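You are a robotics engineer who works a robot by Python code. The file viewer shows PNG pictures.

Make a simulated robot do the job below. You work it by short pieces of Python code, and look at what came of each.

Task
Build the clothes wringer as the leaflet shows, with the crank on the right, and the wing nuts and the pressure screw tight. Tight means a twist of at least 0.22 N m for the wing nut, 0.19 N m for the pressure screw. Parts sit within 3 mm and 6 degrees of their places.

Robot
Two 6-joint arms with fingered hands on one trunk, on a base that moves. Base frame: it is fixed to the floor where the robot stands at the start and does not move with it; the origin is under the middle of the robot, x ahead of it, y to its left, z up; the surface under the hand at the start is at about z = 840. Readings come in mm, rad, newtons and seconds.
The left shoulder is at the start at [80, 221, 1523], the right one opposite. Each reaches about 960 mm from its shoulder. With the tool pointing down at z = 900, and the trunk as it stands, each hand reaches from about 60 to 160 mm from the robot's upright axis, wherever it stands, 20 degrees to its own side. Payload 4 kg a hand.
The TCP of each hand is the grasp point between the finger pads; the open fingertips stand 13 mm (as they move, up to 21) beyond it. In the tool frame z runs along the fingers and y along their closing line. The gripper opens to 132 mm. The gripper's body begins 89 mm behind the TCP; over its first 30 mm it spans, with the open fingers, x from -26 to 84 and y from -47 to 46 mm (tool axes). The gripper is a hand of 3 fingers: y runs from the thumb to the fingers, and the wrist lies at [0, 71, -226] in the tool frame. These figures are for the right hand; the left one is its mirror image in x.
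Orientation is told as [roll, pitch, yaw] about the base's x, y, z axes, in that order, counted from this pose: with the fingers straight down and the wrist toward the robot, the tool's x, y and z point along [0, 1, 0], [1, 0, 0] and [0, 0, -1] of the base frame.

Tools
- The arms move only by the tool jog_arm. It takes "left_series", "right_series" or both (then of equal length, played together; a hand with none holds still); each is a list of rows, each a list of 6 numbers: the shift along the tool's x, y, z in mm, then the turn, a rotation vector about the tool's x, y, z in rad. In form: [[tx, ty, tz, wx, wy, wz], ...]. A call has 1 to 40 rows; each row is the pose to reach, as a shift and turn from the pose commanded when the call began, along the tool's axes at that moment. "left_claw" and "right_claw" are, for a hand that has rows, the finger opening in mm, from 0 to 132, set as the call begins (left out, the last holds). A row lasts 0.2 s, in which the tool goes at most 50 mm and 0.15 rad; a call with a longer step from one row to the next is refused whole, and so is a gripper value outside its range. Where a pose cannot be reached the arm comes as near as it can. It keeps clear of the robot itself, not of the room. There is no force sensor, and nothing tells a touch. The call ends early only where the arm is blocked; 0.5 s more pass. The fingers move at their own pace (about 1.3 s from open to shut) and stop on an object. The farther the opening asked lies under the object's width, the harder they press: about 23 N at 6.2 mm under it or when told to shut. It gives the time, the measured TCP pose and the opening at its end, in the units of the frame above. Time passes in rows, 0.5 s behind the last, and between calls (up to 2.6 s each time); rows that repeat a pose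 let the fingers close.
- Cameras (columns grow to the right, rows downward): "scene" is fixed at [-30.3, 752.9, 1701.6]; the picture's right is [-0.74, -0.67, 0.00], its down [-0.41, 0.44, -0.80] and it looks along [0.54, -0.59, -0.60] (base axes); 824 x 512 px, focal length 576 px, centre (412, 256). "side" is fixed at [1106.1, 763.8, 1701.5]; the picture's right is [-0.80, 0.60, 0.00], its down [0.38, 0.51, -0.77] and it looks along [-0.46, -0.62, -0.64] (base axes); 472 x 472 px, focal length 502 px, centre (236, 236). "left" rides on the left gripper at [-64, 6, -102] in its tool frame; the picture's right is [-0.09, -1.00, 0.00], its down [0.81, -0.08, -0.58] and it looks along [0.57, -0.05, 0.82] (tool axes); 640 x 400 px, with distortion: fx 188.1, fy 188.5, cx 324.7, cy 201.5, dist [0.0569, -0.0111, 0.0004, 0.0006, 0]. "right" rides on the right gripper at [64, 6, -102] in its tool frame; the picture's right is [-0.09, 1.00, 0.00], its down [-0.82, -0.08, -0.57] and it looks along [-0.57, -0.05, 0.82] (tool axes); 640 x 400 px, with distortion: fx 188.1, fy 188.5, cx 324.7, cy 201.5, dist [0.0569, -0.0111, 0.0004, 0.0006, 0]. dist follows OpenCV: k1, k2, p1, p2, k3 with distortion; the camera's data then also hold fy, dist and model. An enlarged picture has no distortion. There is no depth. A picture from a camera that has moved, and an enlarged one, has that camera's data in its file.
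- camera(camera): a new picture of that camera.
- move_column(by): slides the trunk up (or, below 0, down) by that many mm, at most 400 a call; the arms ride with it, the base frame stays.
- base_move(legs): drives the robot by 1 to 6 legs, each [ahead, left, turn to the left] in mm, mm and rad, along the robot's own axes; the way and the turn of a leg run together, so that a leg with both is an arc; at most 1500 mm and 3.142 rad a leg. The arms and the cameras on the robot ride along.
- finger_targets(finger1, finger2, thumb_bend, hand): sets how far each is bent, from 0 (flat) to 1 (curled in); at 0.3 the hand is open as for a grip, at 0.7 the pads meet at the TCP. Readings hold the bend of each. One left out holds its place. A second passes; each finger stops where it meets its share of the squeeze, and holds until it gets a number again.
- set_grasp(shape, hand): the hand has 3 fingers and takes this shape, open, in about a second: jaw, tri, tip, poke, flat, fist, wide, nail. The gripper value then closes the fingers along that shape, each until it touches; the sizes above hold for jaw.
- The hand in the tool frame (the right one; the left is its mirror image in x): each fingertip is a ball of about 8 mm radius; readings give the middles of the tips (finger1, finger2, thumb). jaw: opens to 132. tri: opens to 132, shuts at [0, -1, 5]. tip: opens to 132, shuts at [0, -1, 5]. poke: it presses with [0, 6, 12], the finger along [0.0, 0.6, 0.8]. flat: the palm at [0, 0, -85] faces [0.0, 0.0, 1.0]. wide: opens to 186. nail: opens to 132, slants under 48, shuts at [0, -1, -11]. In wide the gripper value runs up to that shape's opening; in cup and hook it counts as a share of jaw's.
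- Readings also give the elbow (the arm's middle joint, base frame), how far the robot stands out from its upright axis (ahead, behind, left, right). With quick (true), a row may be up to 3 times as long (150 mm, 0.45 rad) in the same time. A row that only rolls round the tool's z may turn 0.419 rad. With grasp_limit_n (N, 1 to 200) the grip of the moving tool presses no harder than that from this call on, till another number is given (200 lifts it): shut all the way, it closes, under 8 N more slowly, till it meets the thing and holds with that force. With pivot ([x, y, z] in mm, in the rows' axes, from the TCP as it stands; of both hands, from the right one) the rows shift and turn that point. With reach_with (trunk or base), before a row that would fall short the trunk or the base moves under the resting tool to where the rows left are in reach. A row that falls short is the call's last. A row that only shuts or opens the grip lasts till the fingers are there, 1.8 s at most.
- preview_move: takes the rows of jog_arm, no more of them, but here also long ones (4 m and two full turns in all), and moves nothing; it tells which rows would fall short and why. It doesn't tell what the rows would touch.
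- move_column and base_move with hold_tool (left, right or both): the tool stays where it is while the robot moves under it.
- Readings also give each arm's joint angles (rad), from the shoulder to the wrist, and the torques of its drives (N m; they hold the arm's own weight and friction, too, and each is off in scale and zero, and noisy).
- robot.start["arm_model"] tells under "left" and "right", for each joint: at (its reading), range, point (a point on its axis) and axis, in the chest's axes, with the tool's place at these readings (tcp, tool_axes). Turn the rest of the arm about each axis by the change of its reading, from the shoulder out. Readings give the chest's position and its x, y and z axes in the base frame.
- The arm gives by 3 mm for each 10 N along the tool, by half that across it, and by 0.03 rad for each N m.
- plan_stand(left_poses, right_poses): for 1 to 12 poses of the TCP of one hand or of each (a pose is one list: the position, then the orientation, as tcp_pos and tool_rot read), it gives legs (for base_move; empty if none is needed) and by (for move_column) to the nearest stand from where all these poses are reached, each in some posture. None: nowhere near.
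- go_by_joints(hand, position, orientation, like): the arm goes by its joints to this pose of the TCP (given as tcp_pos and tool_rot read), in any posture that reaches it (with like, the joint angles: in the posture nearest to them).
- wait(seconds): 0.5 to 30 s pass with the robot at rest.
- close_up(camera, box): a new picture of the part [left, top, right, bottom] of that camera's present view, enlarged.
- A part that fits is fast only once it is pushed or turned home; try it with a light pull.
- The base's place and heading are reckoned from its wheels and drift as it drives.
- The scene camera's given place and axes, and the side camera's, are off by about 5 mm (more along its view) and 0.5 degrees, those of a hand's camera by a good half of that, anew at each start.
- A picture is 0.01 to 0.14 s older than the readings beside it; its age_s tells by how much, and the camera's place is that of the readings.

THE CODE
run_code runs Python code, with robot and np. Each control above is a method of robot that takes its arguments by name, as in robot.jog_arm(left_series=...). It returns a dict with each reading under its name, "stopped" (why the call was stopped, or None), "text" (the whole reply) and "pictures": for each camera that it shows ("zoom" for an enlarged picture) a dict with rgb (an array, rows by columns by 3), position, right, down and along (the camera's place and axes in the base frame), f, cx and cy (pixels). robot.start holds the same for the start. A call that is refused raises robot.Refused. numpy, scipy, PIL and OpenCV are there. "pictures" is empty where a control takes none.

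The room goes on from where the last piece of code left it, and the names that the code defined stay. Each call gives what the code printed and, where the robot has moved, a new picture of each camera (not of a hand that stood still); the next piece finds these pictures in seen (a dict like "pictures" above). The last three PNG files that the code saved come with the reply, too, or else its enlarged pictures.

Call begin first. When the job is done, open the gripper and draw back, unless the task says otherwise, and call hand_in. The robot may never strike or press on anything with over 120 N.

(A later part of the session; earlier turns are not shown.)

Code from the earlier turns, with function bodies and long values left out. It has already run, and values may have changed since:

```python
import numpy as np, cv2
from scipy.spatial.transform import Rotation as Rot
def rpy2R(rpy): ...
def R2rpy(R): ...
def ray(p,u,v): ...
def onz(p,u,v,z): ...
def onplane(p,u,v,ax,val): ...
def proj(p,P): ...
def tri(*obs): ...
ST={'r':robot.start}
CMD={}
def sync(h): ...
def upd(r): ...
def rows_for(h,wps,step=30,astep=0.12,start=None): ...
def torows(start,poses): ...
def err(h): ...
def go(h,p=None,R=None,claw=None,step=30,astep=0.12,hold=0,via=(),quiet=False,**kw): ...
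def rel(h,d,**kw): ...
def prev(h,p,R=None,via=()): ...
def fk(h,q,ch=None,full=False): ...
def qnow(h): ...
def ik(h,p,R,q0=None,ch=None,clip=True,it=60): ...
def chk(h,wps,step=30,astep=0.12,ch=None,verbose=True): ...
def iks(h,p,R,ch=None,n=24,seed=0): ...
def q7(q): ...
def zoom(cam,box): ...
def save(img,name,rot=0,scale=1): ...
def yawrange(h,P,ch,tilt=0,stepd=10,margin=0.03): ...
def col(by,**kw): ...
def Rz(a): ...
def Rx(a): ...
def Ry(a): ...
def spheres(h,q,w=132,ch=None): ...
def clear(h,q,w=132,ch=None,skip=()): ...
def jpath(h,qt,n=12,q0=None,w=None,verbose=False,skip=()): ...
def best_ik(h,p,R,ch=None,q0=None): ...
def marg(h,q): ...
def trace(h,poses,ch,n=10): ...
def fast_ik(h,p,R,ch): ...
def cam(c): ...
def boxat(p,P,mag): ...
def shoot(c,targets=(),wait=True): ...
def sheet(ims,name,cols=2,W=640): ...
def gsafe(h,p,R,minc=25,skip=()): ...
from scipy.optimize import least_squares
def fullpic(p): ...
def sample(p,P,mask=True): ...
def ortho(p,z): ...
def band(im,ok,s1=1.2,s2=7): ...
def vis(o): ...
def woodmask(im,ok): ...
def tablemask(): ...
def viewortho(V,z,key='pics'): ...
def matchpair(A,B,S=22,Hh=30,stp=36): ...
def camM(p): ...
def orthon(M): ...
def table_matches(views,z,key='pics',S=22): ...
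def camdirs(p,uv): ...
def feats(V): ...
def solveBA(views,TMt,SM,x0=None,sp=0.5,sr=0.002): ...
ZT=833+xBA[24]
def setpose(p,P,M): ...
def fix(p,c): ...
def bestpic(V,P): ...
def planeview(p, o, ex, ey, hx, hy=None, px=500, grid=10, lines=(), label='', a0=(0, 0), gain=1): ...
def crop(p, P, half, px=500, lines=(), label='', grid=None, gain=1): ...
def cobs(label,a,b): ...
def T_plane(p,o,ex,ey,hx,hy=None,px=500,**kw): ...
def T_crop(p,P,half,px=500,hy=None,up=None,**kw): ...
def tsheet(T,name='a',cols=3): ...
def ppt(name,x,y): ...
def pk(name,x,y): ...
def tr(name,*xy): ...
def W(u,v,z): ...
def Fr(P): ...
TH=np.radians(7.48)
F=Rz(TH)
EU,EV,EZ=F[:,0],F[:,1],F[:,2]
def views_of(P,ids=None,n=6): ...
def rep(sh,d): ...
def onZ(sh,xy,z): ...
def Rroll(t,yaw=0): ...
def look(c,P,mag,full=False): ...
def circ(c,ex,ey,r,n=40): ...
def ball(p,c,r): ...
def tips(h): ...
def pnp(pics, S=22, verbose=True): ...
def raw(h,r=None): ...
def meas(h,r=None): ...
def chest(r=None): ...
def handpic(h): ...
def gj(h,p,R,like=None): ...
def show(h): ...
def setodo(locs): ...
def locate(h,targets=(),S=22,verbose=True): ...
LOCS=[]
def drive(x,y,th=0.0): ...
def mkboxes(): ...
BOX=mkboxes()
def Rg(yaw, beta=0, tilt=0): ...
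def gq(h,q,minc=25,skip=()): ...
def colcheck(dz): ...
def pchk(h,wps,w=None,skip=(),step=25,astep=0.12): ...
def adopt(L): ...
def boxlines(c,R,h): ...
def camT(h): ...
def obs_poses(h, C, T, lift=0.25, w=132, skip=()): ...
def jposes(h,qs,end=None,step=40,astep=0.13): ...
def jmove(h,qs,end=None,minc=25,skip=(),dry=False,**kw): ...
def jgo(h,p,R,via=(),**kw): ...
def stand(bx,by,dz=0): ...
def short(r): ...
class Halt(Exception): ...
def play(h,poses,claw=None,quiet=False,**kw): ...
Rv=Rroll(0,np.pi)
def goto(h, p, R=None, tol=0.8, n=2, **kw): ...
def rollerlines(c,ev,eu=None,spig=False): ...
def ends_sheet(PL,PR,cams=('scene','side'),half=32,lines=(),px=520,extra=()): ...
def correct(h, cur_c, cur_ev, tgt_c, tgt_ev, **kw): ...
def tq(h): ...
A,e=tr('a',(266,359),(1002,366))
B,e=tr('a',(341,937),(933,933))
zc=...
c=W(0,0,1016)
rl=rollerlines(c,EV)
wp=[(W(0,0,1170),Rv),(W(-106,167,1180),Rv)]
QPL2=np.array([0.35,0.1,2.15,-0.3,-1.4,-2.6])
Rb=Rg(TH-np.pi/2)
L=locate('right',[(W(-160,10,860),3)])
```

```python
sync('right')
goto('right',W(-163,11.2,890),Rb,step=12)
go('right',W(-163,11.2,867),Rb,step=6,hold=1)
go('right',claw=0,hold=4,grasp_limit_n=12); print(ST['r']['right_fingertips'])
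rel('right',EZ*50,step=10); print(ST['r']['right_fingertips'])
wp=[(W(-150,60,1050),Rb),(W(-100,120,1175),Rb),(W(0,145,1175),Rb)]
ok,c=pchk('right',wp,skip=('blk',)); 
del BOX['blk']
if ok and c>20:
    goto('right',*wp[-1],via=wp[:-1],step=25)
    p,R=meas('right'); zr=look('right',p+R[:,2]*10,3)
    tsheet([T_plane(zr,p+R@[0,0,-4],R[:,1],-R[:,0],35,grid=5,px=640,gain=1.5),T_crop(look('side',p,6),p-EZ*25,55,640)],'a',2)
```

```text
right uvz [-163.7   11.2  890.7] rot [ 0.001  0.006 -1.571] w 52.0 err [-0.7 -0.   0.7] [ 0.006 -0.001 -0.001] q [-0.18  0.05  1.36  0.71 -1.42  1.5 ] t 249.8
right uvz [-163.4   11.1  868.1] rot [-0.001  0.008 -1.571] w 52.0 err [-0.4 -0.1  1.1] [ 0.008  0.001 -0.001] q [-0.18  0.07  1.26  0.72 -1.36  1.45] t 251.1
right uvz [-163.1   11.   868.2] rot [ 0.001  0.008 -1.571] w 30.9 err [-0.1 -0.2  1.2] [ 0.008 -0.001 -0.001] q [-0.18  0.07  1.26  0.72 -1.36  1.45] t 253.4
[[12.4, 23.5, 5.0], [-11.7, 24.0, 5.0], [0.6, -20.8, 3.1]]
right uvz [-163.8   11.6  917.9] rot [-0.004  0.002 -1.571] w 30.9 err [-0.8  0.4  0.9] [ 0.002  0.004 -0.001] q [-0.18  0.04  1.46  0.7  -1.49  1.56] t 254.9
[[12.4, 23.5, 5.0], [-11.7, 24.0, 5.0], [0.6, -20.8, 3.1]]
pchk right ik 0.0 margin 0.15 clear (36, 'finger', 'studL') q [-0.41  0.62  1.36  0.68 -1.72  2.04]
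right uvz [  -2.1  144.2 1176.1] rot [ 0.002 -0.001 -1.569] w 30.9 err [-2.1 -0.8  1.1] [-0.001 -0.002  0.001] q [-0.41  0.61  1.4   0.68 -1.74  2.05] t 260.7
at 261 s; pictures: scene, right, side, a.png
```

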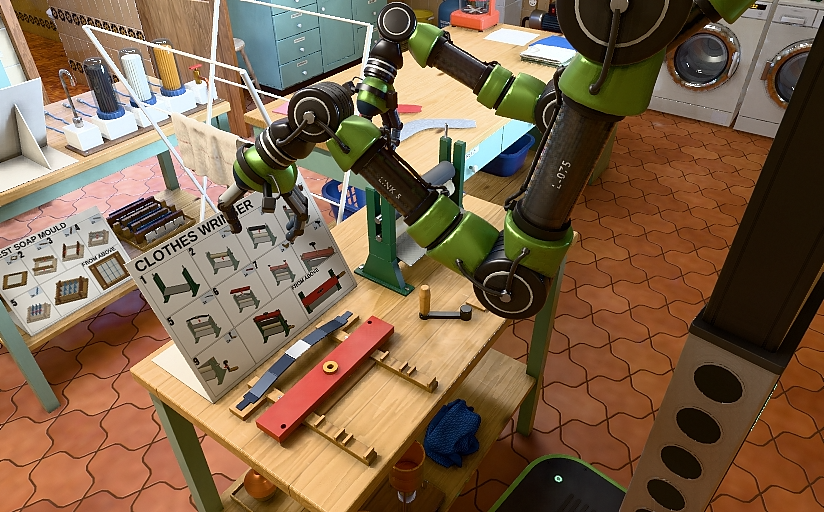

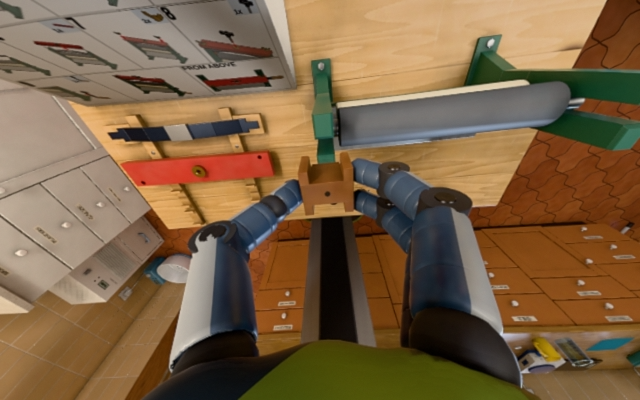

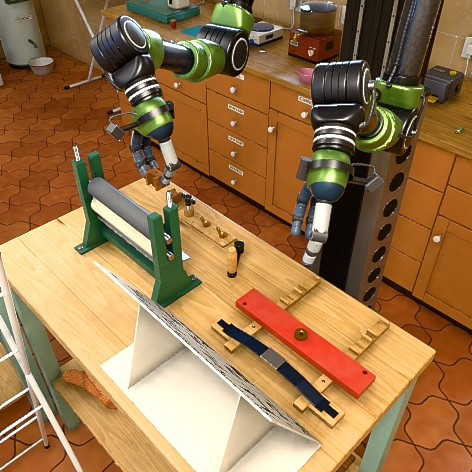

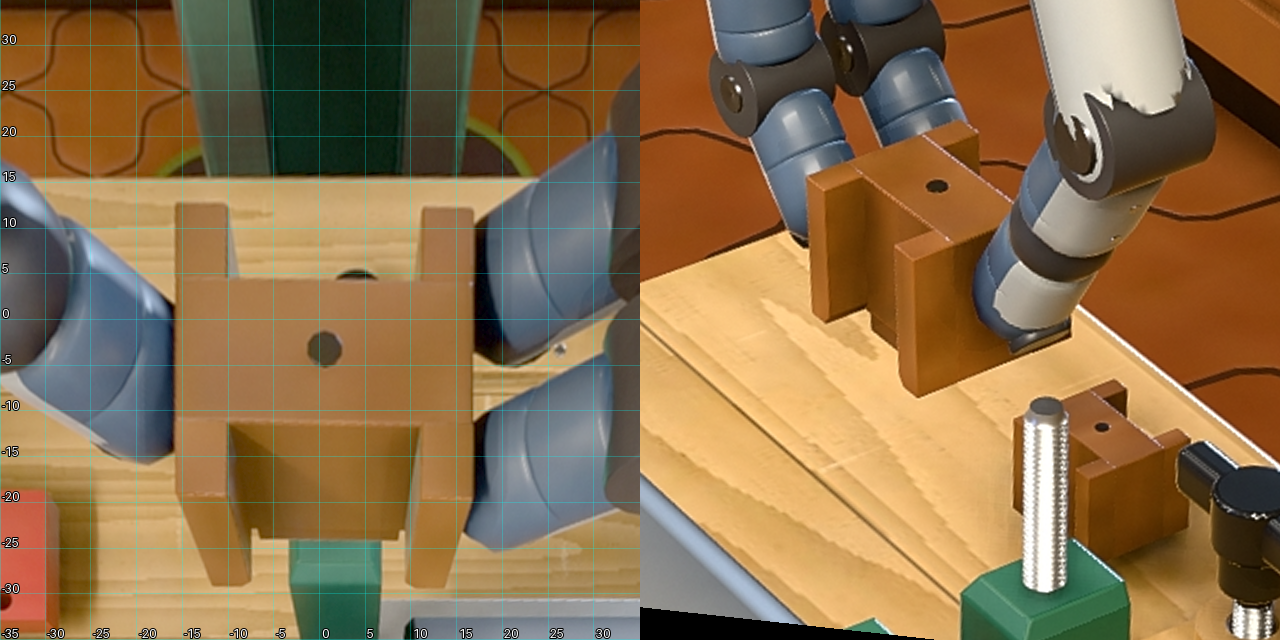

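```python
def fitpose(obs,p0,R0_):
    # obs: (model point, (pic,u,v))
    rays=[(np.array(m,float),)+ray(*o) for m,o in obs]
    def res(x):
        R=Rot.from_rotvec(x[3:]/50).as_matrix()@R0_; return np.concatenate([np.cross(d,p0+x[:3]+R@m-o) for m,o,d in rays])
    s=least_squares(res,np.zeros(6),loss='soft_l1',f_scale=0.4); x=s.x; R=Rot.from_rotvec(x[3:]/50).as_matrix()@R0_
    print('fit uvz',Fr(p0+x[:3]).round(2),'rot vs frame',Rot.from_matrix(F.T@R).as_rotvec().round(4),'res',np.linalg.norm(res(x).reshape(-1,3),axis=1).round(1))
    return p0+x[:3],R
def repose(name,old,new):
    # give the tiles of a sheet the located camera pose
    pass
def pk2(name,x,y,true=None):
    p,u,v=pk(name,x,y)
    if true is not None and p.get('cam')==true['cam']: p=setpose(p,true['position'],camM(true))
    return (p,u,v)
L=locate('right',[(W(-60,40,ZT),2)]); tp=L['pics'][0]
a_,b_,h_=15.75,16.2,-32.3
obs=[((-a_,b_,0),(176,203)),((-a_,-b_,0),(473,208)),((a_,b_,0),(176,496)),((a_,-b_,0),(472,497)),((0,0,0),(324,348)),((a_,b_,h_),(212,586)),((a_,-b_,h_),(446,588)),
((0,0,0),(937,186)),((a_,b_,0),(914,261)),((a_,-b_,0),(808,175)),((-a_,-b_,0),(961,121)),((a_,b_,h_),(919,398)),((a_,-b_,h_),(813,307))]
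bp,bR=fitpose([(m,pk2('a',*xy,tp)) for m,xy in obs],W(0,145,1178),F)
tpos,tR=L['true']; INH=(tR.T@(bp-tpos),tR.T@bR); print(INH[0])
```

```text
pnp n 88 med 0.05 sd [0.38 0.18 0.24 0.12 0.24 0.06]
right true-believed TCP [ 0.38 -0.11 -0.42] rot [-0.001 -0.003 -0.001]
fit uvz [   1.75  143.53 1179.74] rot vs frame [-0.005  0.041  0.005] res [0.2 0.5 0.2 0.2 0.3 1.8 1.  0.5 0.4 0.4 1.6 3.2 3.7]
[ 3.761  0.447 -4.243]
at 261 s; pictures: scene, side, 344_zoom.png
```

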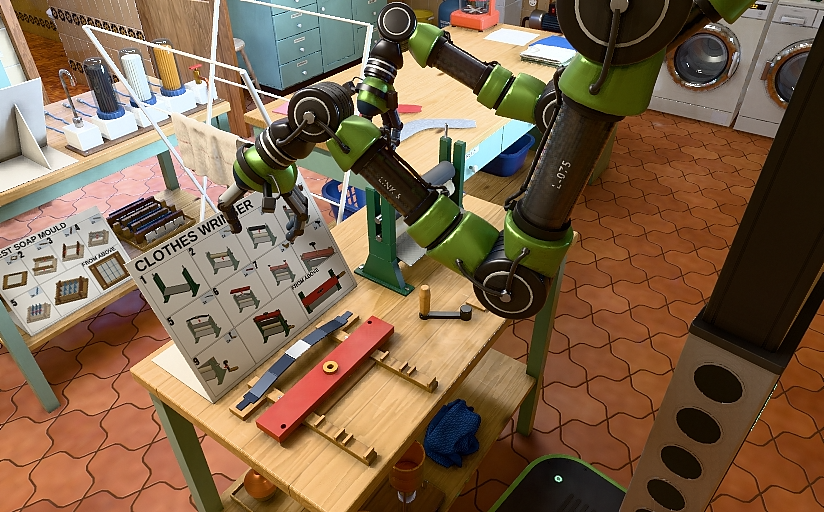

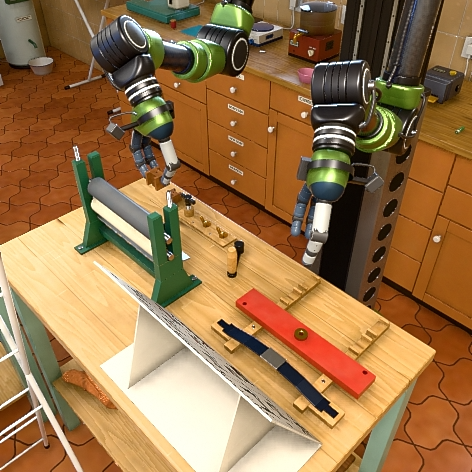

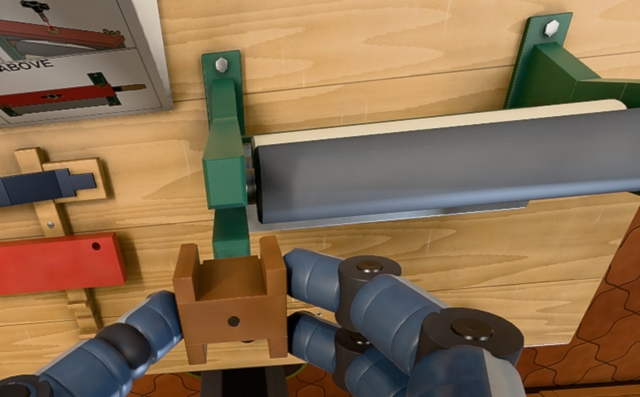

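```python
for hh in (-27,-28,-29):
    ob=[((m[0],m[1],hh if m[2] else 0),xy) for m,xy in obs]
    bp,bR=fitpose([(m,pk2('a',*xy,tp)) for m,xy in ob],W(0,145,1178),F)
```

```text
fit uvz [   1.62  143.52 1179.05] rot vs frame [0.009 0.015 0.005] res [0.3 0.2 0.2 0.3 0.6 0.2 0.1 0.4 0.4 0.2 0.6 0.7 0.2]
fit uvz [   1.67  143.53 1179.32] rot vs frame [0.005 0.021 0.005] res [0.1 0.  0.1 0.3 0.5 0.5 0.2 0.4 0.4 0.2 0.9 0.1 0.7]
fit uvz [   1.71  143.52 1179.55] rot vs frame [0.004 0.027 0.005] res [0.  0.2 0.1 0.2 0.4 0.7 0.4 0.4 0.5 0.4 1.2 0.6 1.3]
at 261 s; pictures: none, as the robot has not moved
```

```python
def place(h,cur,tgt,**kw):
    # move so that the held thing goes from pose cur to pose tgt
    dR=tgt[1]@cur[1].T; p,R=CMD[h]; print('shift',(F.T@(tgt[0]-cur[0])).round(1),'turn',(F.T@Rot.from_matrix(dR).as_rotvec()).round(3))
    return go(h,tgt[0]+dR@(p-cur[0]),dR@R,**kw)
h_=-27.6
ob=[((m[0],m[1],h_ if m[2] else 0),xy) for m,xy in obs]
bp,bR=fitpose([(m,pk2('a',*xy,tp)) for m,xy in ob],W(0,145,1178),F)
INH=(tR.T@(bp-tpos),tR.T@bR)
place('right',(bp,bR),(W(0,144.8,1125),F),step=10,hold=1)
def blocklines(p,R):
    out=boxlines(p+R@[0,0,-16.15],R,[7.75,10.4,16.15])
    for s in(1,-1): out+=boxlines(p+R@[0,s*13.3,-13.8],R,[15.75,2.9,13.8])
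    return out
L=locate('right',[(W(-60,40,ZT),2),(W(0,145,1100),3.5)]); tpos,tR=L['true']; bp,bR=tpos+tR@INH[0],tR@INH[1]
print('block',Fr(bp).round(2),Rot.from_matrix(F.T@bR).as_rotvec().round(3))
ln=blocklines(bp,bR); c=W(0,145,1100)
tsheet([T_crop(q,c,36,640,lines=ln,gain=1.4) for q in (L['pics'][2],look('side',c,6))],'a',2)
```

```text
fit uvz [   1.65  143.53 1179.21] rot vs frame [0.006 0.019 0.005] res [0.2 0.1 0.1 0.3 0.5 0.4 0.2 0.4 0.4 0.2 0.8 0.3 0.5]
shift [ -1.6   1.3 -54.2] turn [-0.006 -0.019 -0.005]
right uvz [  -1.8  144.6 1122.1] rot [ 0.014 -0.002 -1.576] w 29.3 err [-0.2 -1.7  1.3] [ 0.004  0.005 -0.   ] q [-0.41  0.55  1.33  0.66 -1.62  1.97] t 263.0
pnp n 74 med 0.05 sd [0.39 0.18 0.29 0.12 0.27 0.07]
right true-believed TCP [-0.8  -0.1  -0.09] rot [ 0.    -0.001 -0.   ]
block [   0.99  144.01 1125.87] [ 0.007  0.009 -0.001]
at 264 s; pictures: scene, right, side, a.png
```

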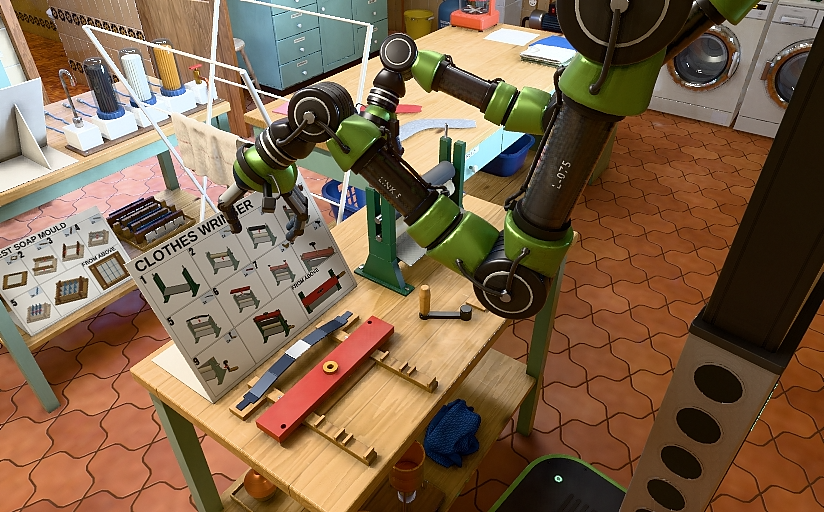

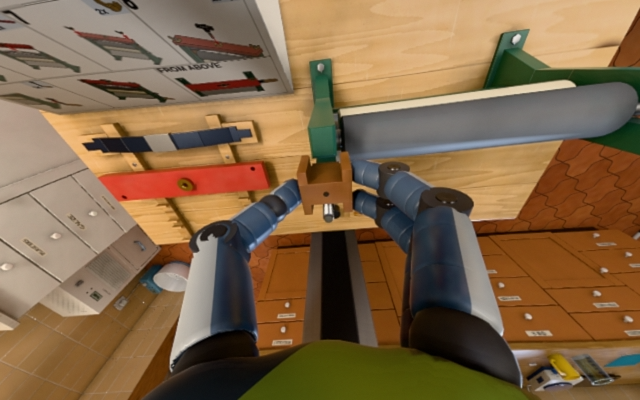

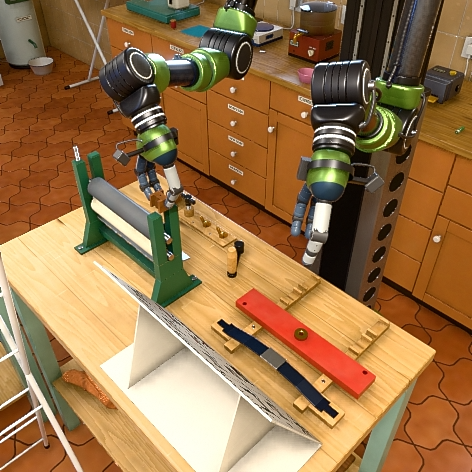

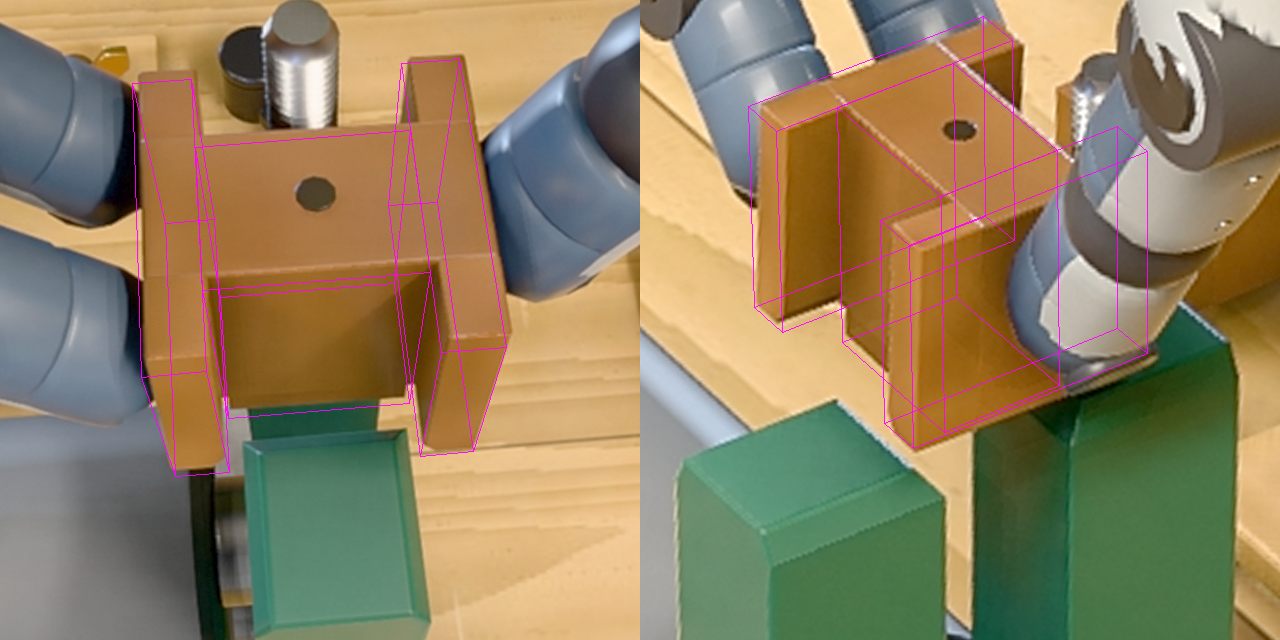

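```python
obs=[((-a_,b_,0),(464,55)),((-a_,-b_,0),(140,73)),((a_,b_,0),(511,335)),((a_,-b_,0),(147,362)),((0,0,0),(315,194)),((a_,b_,h_),(474,449)),((a_,-b_,h_),(176,471)),
((0,0,0),(960,130)),((a_,b_,0),(922,247)),((a_,-b_,0),(763,107)),((-a_,-b_,0),(993,21)),((a_,b_,h_),(917,450)),((a_,-b_,h_),(756,299))]
bp,bR=fitpose([(m,pk('a',*xy)) for m,xy in obs],W(0,145,1125),F)
place('right',(bp,bR),(W(0,144.8,1122),F),step=3)
zc=1122
for dz in (-6,-6,-10,-20,-14,-4,-3):
    rel('right',EZ*dz,step=(3 if dz>-10 else 5) if dz<-5 else 2); zc+=dz; print('   ',zc,tq('right'),ST['r']['right_fingertips'])
    if abs(err('right')[0][2])>3: break
c=W(0,145,1045); ln=blocklines(W(0,144.8,1056),F)
tsheet([T_crop(q,c,42,640,lines=ln,gain=1.4) for q in (look('right',c,3),look('side',c,6))],'a',2)
```

```text
fit uvz [  -0.25  144.65 1125.65] rot vs frame [-0.018 -0.02  -0.   ] res [0.2 0.2 0.1 0.1 0.4 0.1 0.1 0.  0.1 0.6 0.4 0.1 0.5]
shift [ 0.2  0.2 -3.7] turn [0.017 0.02  0.   ]
right uvz [  -1.   145.3 1118. ] rot [ 0.005  0.012 -1.577] w 30.0 err [ 0.4 -1.2  0.8] [ 0.001 -0.005 -0.001] q [-0.4   0.56  1.31  0.68 -1.62  1.96] t 264.3
right uvz [  -1.7  144.3 1112.1] rot [-0.002  0.013 -1.577] w 30.0 err [-0.3 -2.2  0.9] [ 0.002  0.001 -0.001] q [-0.4   0.56  1.29  0.68 -1.61  1.96] t 265.2
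    1116 [-0.33 18.89  7.16  0.68 -0.05  0.24] [[12.4, 23.7, 4.0], [-11.6, 23.0, 4.8], [-0.2, -22.9, 3.8]]
right uvz [  -1.6  145.5 1108.1] rot [-0.002  0.013 -1.577] w 30.0 err [-0.2 -0.9  2.9] [ 0.002  0.001 -0.001] q [-0.4   0.55  1.28  0.68 -1.6   1.95] t 266.0
    1110 [ 0.47 18.6   7.92  0.76  0.14  0.09] [[12.4, 23.7, 4.0], [-11.6, 23.0, 4.8], [-0.2, -22.9, 3.8]]
right uvz [  -3.1  144.1 1096.5] rot [-0.002  0.013 -1.577] w 30.0 err [-1.7 -2.4  1.3] [ 0.002  0.001 -0.001] q [-0.4   0.55  1.26  0.68 -1.58  1.93] t 266.9
    1100 [ 0.43 17.9   8.4   0.76 -0.03  0.12] [[12.4, 23.7, 4.0], [-11.6, 23.0, 4.8], [-0.2, -22.9, 3.8]]
right uvz [  -3.1  145.9 1076. ] rot [-0.002  0.013 -1.577] w 29.9 err [-1.7 -0.6  0.8] [ 0.002  0.001 -0.001] q [-0.4   0.54  1.2   0.68 -1.53  1.89] t 268.2
    1080 [-0.03 18.95  7.76  0.9   0.29  0.06] [[12.4, 23.7, 4.0], [-11.6, 23.0, 4.8], [-0.2, -22.9, 3.8]]
right uvz [  -2.7  144.7 1061.3] rot [-0.002  0.013 -1.577] w 29.9 err [-1.3 -1.8  0.1] [ 0.002  0.001 -0.001] q [-0.4   0.54  1.18  0.68 -1.5   1.87] t 269.3
    1066 [-0.39 18.77  7.41  0.72 -0.07  0.22] [[12.4, 23.7, 4.0], [-11.6, 23.0, 4.8], [-0.2, -22.9, 3.8]]
right uvz [  -2.4  145.2 1059.2] rot [-0.002  0.013 -1.577] w 29.9 err [-1.  -1.3  2. ] [ 0.002  0.001 -0.001] q [-0.4   0.54  1.17  0.68 -1.5   1.86] t 270.1
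    1062 [-0.17 17.33  7.54  0.82 -0.1   0.11] [[12.4, 23.7, 4.0], [-11.6, 23.0, 4.8], [-0.2, -22.9, 3.8]]
right uvz [  -2.7  145.6 1055.3] rot [ 0.     0.013 -1.577] w 29.9 err [-1.3 -0.9  1.1] [ 0.002 -0.001 -0.001] q [-0.41  0.54  1.16  0.68 -1.49  1.86] t 270.9
    1059 [ 0.62 17.44  8.66  0.93 -0.29  0.17] [[12.4, 23.7, 4.0], [-11.6, 23.0, 4.8], [-0.2, -22.9, 3.8]]
at 271 s; pictures: scene, right, side, a.png
```

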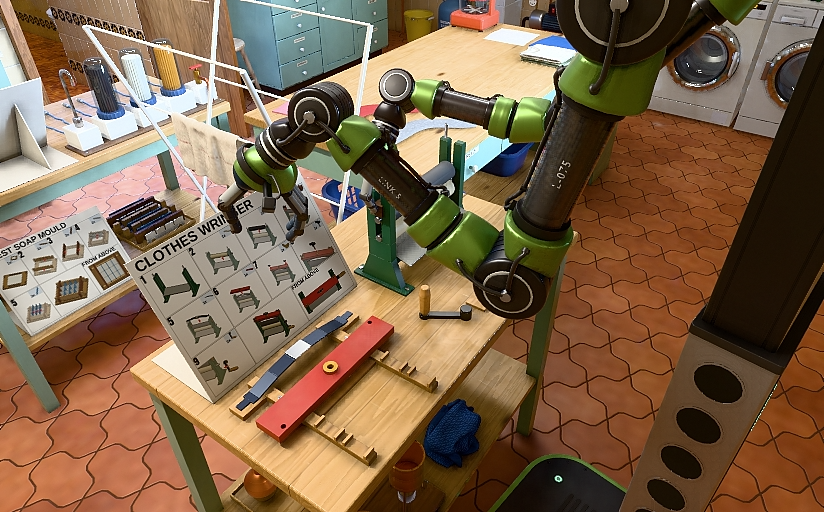

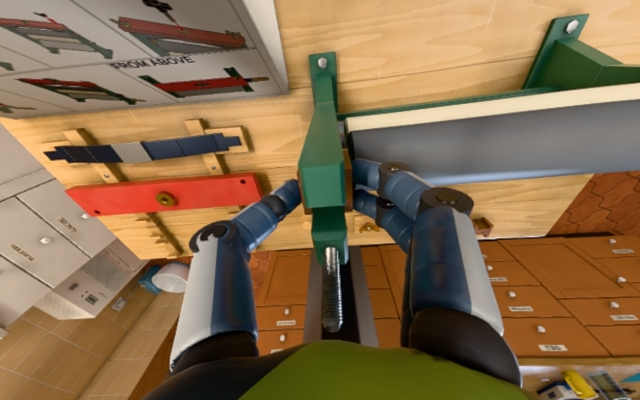

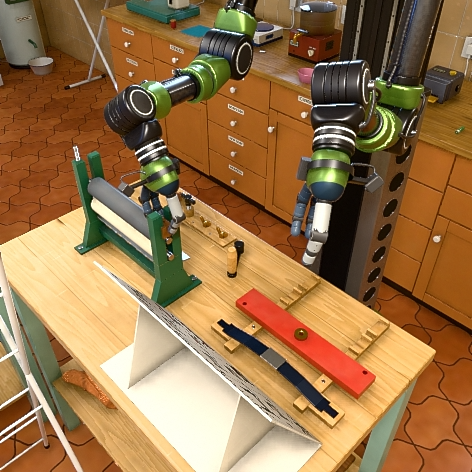

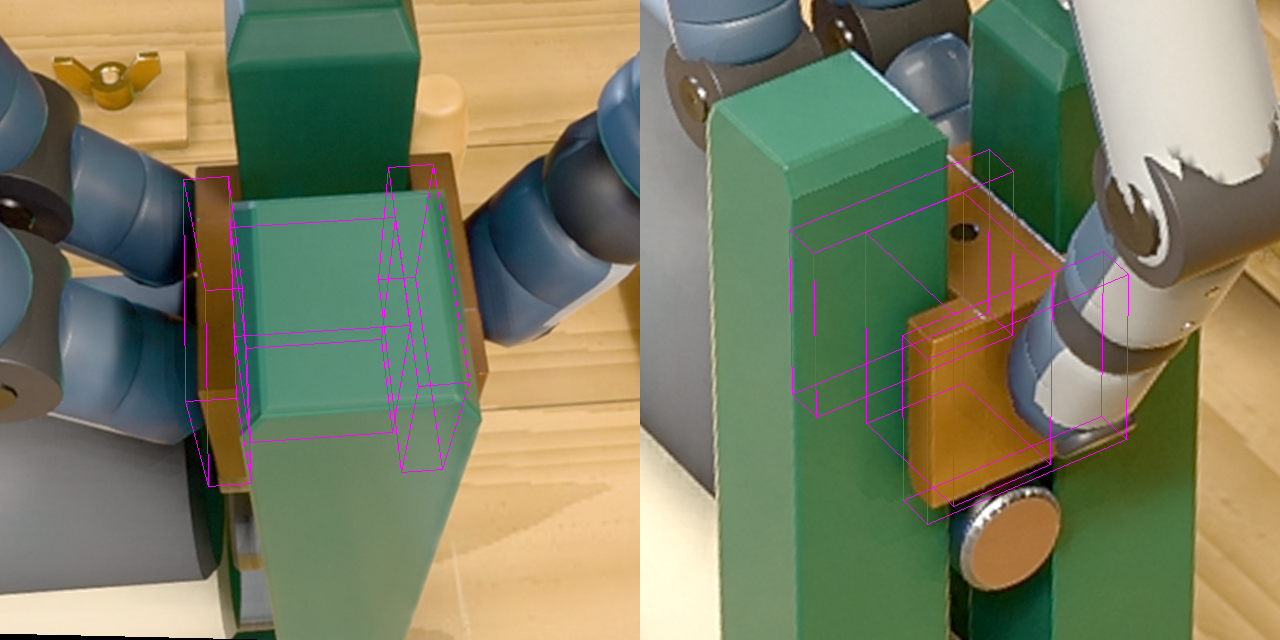

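```python
rel('right',EZ*-1.5,step=2)
go('right',claw=42,hold=3)
rel('right',EZ*110,step=14)
c=W(0,145,1045)
L=locate('right',[(W(-60,40,ZT),2),(c,5)])
tsheet([T_crop(q,c,42,640,lines=ln,gain=1.4) for q in (L['pics'][2],look('side',c,6))],'a',2)
```

```text
right uvz [  -2.7  145.5 1055.2] rot [ 0.     0.013 -1.577] w 29.9 err [-1.3 -1.   2.5] [ 0.002 -0.001 -0.001] q [-0.4   0.54  1.16  0.68 -1.49  1.86] t 271.2
right uvz [  -2.   145.1 1054.5] rot [ 0.001  0.011 -1.577] w 40.1 err [-0.6 -1.4  1.8] [-0.    -0.001 -0.001] q [-0.41  0.54  1.15  0.68 -1.48  1.86] t 273.0
right uvz [  -2.1  145.8 1164.7] rot [ 0.001  0.012 -1.577] w 41.0 err [-0.6 -0.7  2. ] [ 0.001 -0.001 -0.001] q [-0.41  0.59  1.39  0.69 -1.71  2.04] t 275.2
pnp n 86 med 0.04 sd [0.39 0.15 0.26 0.1  0.25 0.06]
right true-believed TCP [ 0.26 -0.39  0.04] rot [ 0.    -0.002 -0.002]
at 276 s; pictures: scene, right, side, a.png
```

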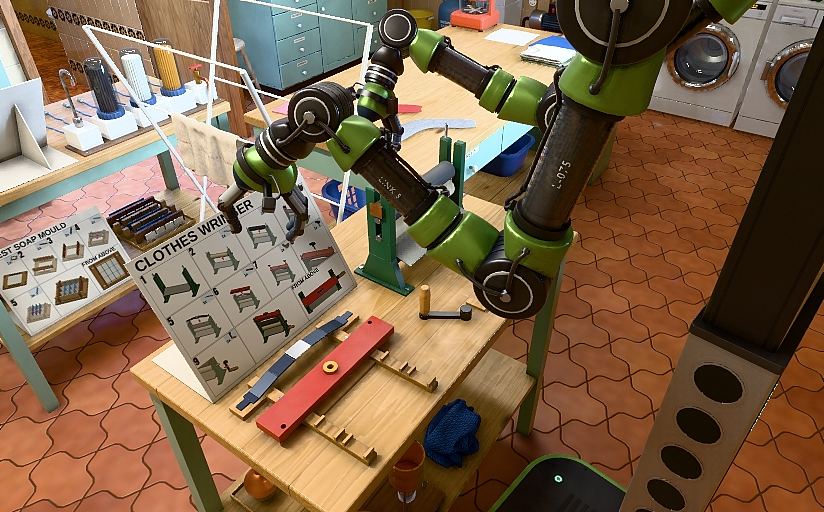

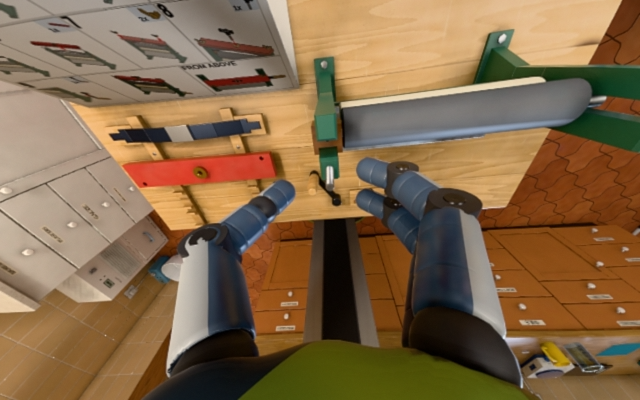

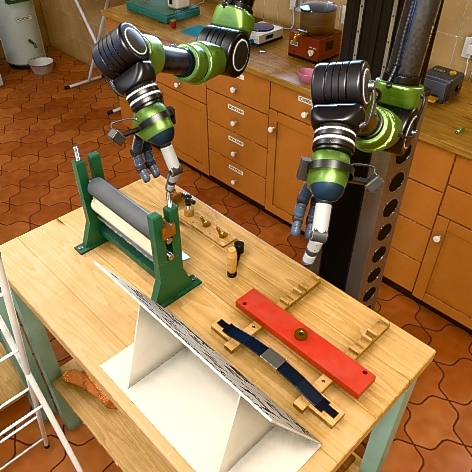

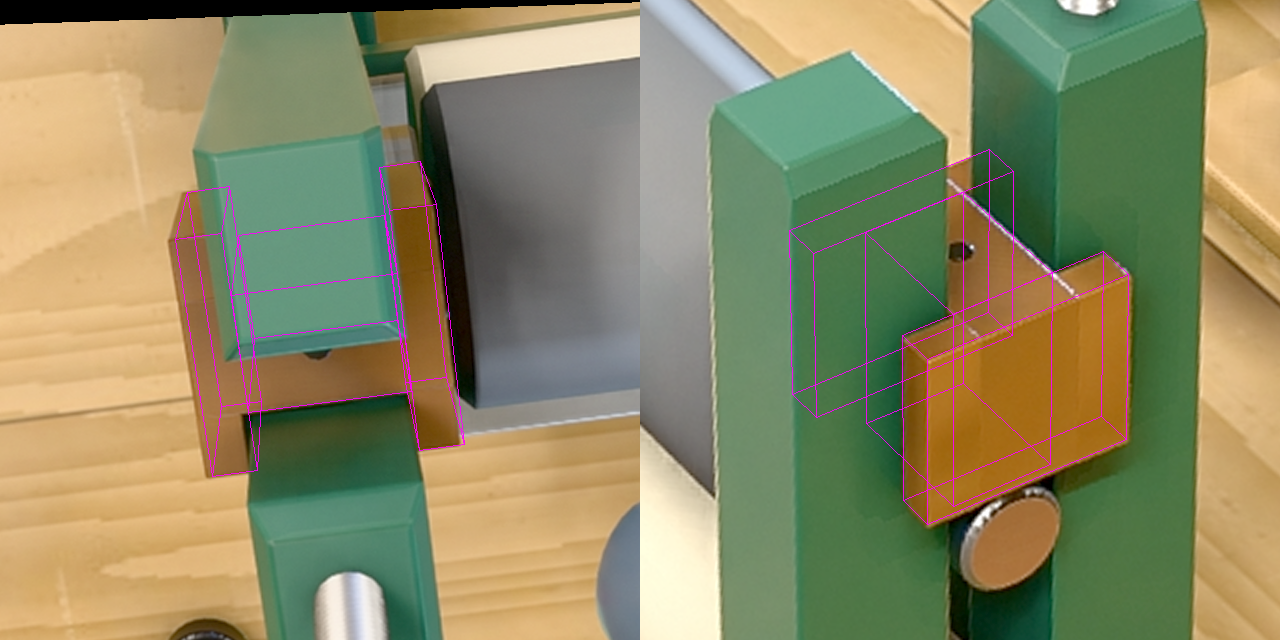

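```python
setodo(LOCS[-3:]); sync('right')
B2=np.array([538.85,-296.8,871.1]); Rb2=Rg(np.radians(98.8)-np.pi,0.22)
wp=[(W(-110,90,1165),Rb),(W(-200,-100,1020),Rg(TH-1.75,0.22)),(B2-Rb2[:,2]*70,Rb2)]
ok,c=pchk('right',wp); assert ok and c>10
goto('right',*wp[-1],via=wp[:-1],step=30,claw=46)
L=locate('right',[(B2,3)]); adopt(L)
T=[T_plane(L['pics'][1],B2,-EV,EU,35,grid=5,px=600)]
go('right',B2-Rb2[:,2]*22-EU*1.5,Rb2,step=10,hold=1)
p,R=meas('right')
T+=[T_crop(look('right',p+EV*30,2),p+EV*30,60,600,gain=1.3)]
tsheet(T,'a',2)
```

```text
ODO 0.0129 [ 4.19 -2.28  0.  ] resid [array([ 0.4,  0.1, -0.4]), array([-0.7,  0.1, -0.1]), array([ 0.3, -0.2,  0. ])]
pchk right ik 0.0 margin 0.13 clear (27, 'finger', 'studL') q [ 0.36 -0.24  1.78  0.7  -1.73  1.01]
right uvz [-257.6 -145.3  939.5] rot [ 0.216  0.003 -1.545] w 46.0 err [-1.3  1.2  0.1] [0.003 0.004 0.003] q [ 0.37 -0.25  1.79  0.71 -1.74  1.01] t 282.2
pnp n 93 med 0.04 sd [0.34 0.18 0.12 0.19 0.46 0.06]
right true-believed TCP [ 0.34 -0.29  0.58] rot [-0.001  0.001  0.   ]
right uvz [-247.9 -145.6  892.4] rot [ 0.221 -0.003 -1.552] w 46.0 err [-0.6  0.7 -0.2] [-0.003 -0.001 -0.004] q [ 0.35 -0.21  1.62  0.7  -1.62  0.94] t 284.2
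at 284 s; pictures: scene, right, side, a.png
```

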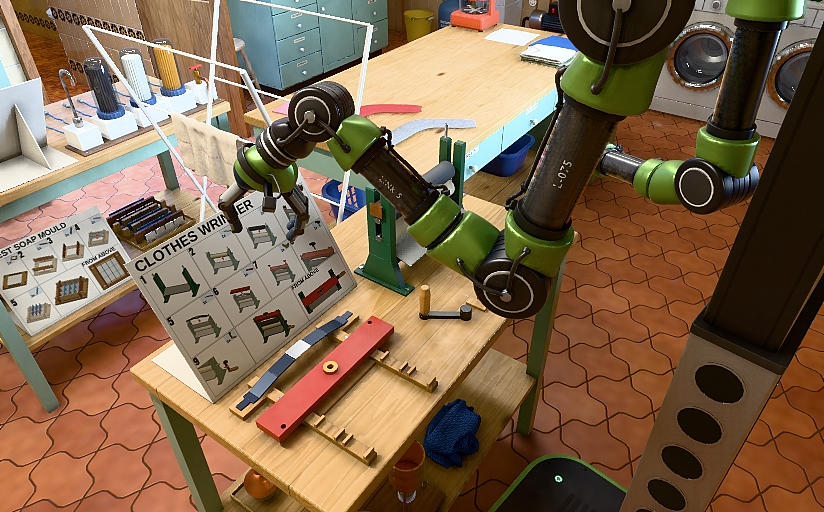

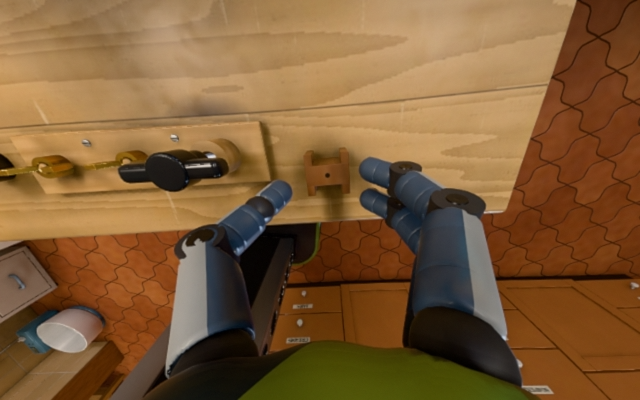

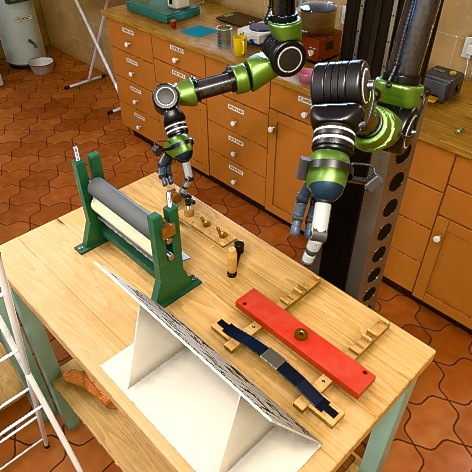

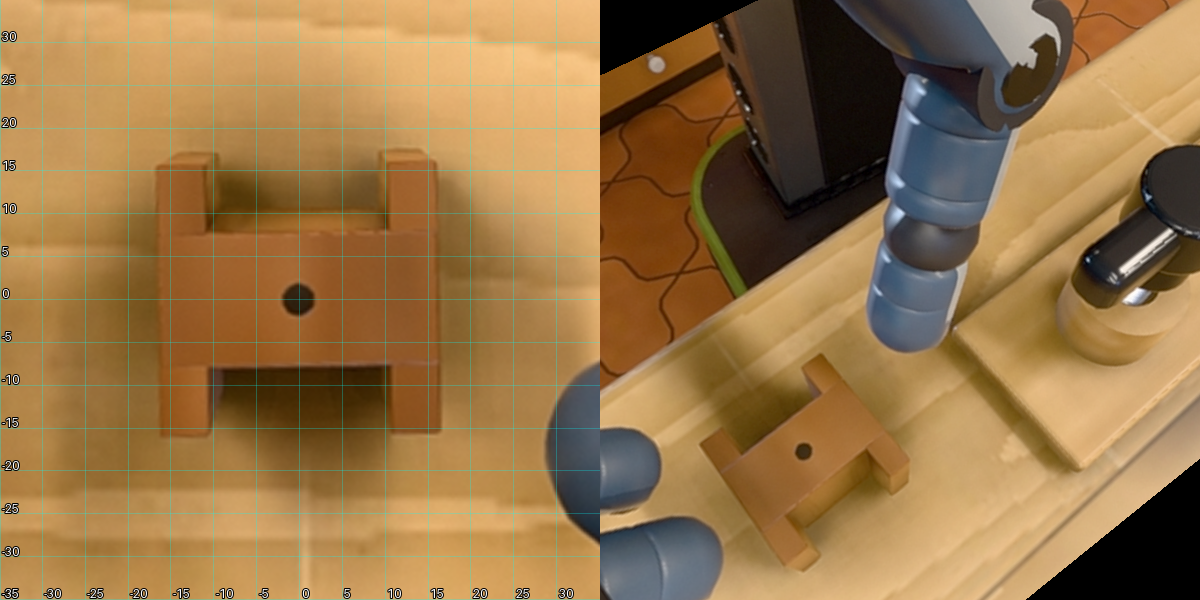

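```python
G=B2-EZ*10-Rb2@[2.0,0,7]
go('right',G,Rb2,step=6,hold=1)
go('right',claw=0,hold=4,grasp_limit_n=14); print(ST['r']['right_fingertips'])
rel('right',-Rb2[:,2]*65,step=10); print(ST['r']['right_fingertips'])
Rb3=Rg(TH-np.pi/2,0.22)
wp=[(W(-170,-146,1050),Rb3),(W(-70,-145,1150),Rb3),(W(-3,-145,1150),Rb3)]
ok,c=pchk('right',wp)
if ok and c>8:
    goto('right',*wp[-1],via=wp[:-1],step=25)
    L=locate('right',[(W(-60,-100,ZT),2),(W(0,-145,1135),3.5)]); c=W(0,-145,1130)
    tsheet([T_crop(q,c,42,530,gain=1.4) for q in (L['pics'][2],look('side',c,6),look('scene',c,6))],'a',3)
```

```text
right uvz [-245.5 -145.2  867.9] rot [ 0.221 -0.003 -1.552] w 46.0 err [-1.   1.   0.4] [-0.003 -0.001 -0.004] q [ 0.35 -0.18  1.52  0.7  -1.56  0.89] t 285.7
right uvz [-245.7 -145.3  867.8] rot [ 0.221 -0.003 -1.552] w 30.3 err [-1.2  0.9  0.3] [-0.003 -0.001 -0.004] q [ 0.35 -0.18  1.52  0.7  -1.56  0.89] t 287.6
[[11.3, 23.2, 5.2], [-11.9, 24.3, 4.4], [0.1, -21.2, 2.9]]
right uvz [-259.  -146.7  930.5] rot [ 0.221 -0.003 -1.552] w 30.2 err [-0.3 -0.1 -0.4] [-0.003 -0.001 -0.004] q [ 0.37 -0.25  1.77  0.7  -1.71  0.99] t 289.5
[[11.3, 23.2, 5.2], [-11.9, 24.3, 4.4], [-0.2, -22.1, 2.9]]
pchk right ik 0.0 margin 0.03 clear (20, 'finger', 'studR') q [ 0.12  0.45  1.55  0.78 -1.9   1.53]
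right uvz [  -1.5 -145.5 1150.6] rot [ 0.222 -0.002 -1.572] w 30.2 err [ 1.5 -0.5  0.6] [-0.002 -0.002 -0.001] q [ 0.13  0.44  1.58  0.78 -1.9   1.54] t 294.2
pnp n 219 med 0.04 sd [0.2  0.23 0.06 0.15 0.13 0.03]
right true-believed TCP [-0.53  1.16 -1.06] rot [-0.    -0.001  0.001]
at 295 s; pictures: scene, right, side, a.png
```

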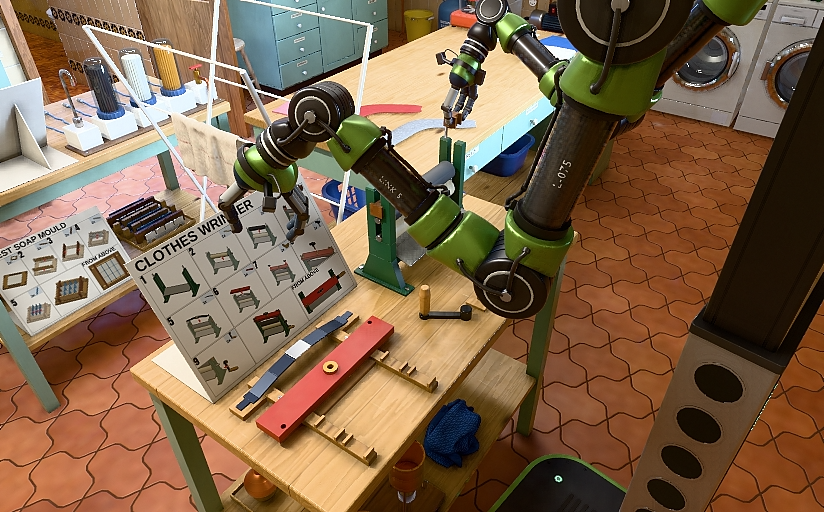

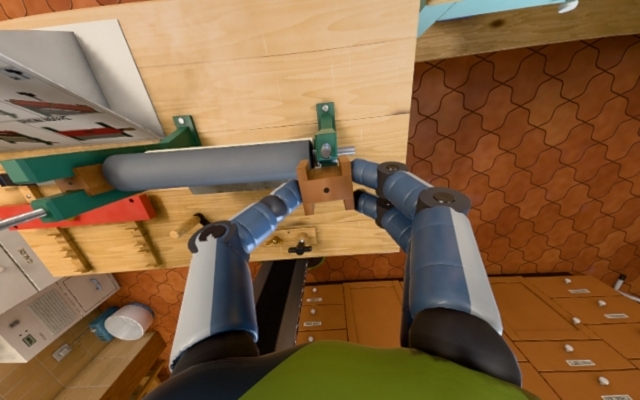

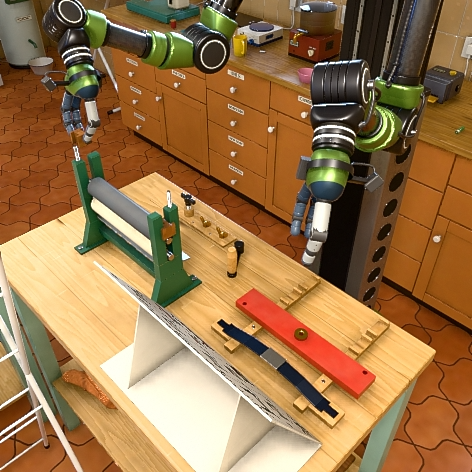

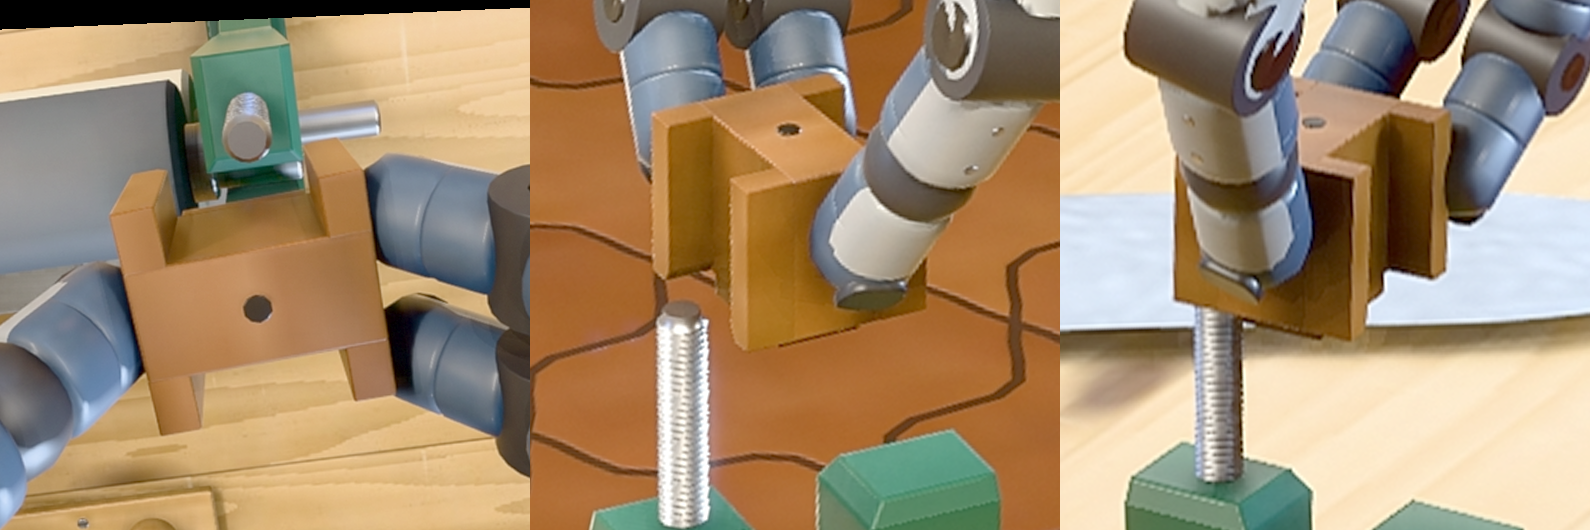

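```python
obs=[((a_,b_,0),(109,216)),((a_,-b_,0),(362,168)),((-a_,b_,0),(162,435)),((-a_,-b_,0),(394,395)),((0,0,0),(258,309)),((a_,b_,h_),(135,172)),((a_,-b_,h_),(339,136)),
((0,0,0),(790,130)),((a_,b_,0),(747,192)),((a_,-b_,0),(651,111)),((-a_,-b_,0),(830,79)),((a_,b_,h_),(749,350)),((-a_,b_,h_),(925,309)),
((0,0,0),(1313,123)),((-a_,b_,0),(1352,176)),((-a_,-b_,0),(1449,112)),((-a_,b_,h_),(1351,342)),((a_,b_,h_),(1175,299)),((-a_,-b_,h_),(1447,271))]
bp,bR=fitpose([(m,pk('a',*xy)) for m,xy in obs],W(0,-145,1155),F)
place('right',(bp,bR),(W(0,-144.8,1124),F),step=7,hold=1)
c=W(0,-145,1104); ln=blocklines(W(0,-144.8,1124),F)
tsheet([T_crop(q,c,36,700,lines=ln,gain=1.4) for q in (look('side',c,6),look('scene',c,6))],'a',2)
```

```text
fit uvz [   1.4  -143.91 1154.45] rot vs frame [ 0.018 -0.013  0.042] res [0.4 0.2 0.1 0.2 0.3 0.3 0.2 0.3 0.2 0.5 0.9 0.3 0.1 0.1 0.3 0.4 0.3 0.2 0.3]
shift [ -1.4  -0.9 -30.5] turn [-0.018  0.013 -0.042]
right uvz [  -4.1 -145.1 1120.3] rot [ 0.203 -0.017 -1.612] w 29.8 err [0.4 0.7 0.7] [0.002 0.004 0.001] q [ 0.12  0.41  1.54  0.74 -1.84  1.52] t 296.6
at 297 s; pictures: scene, right, side, a.png
```

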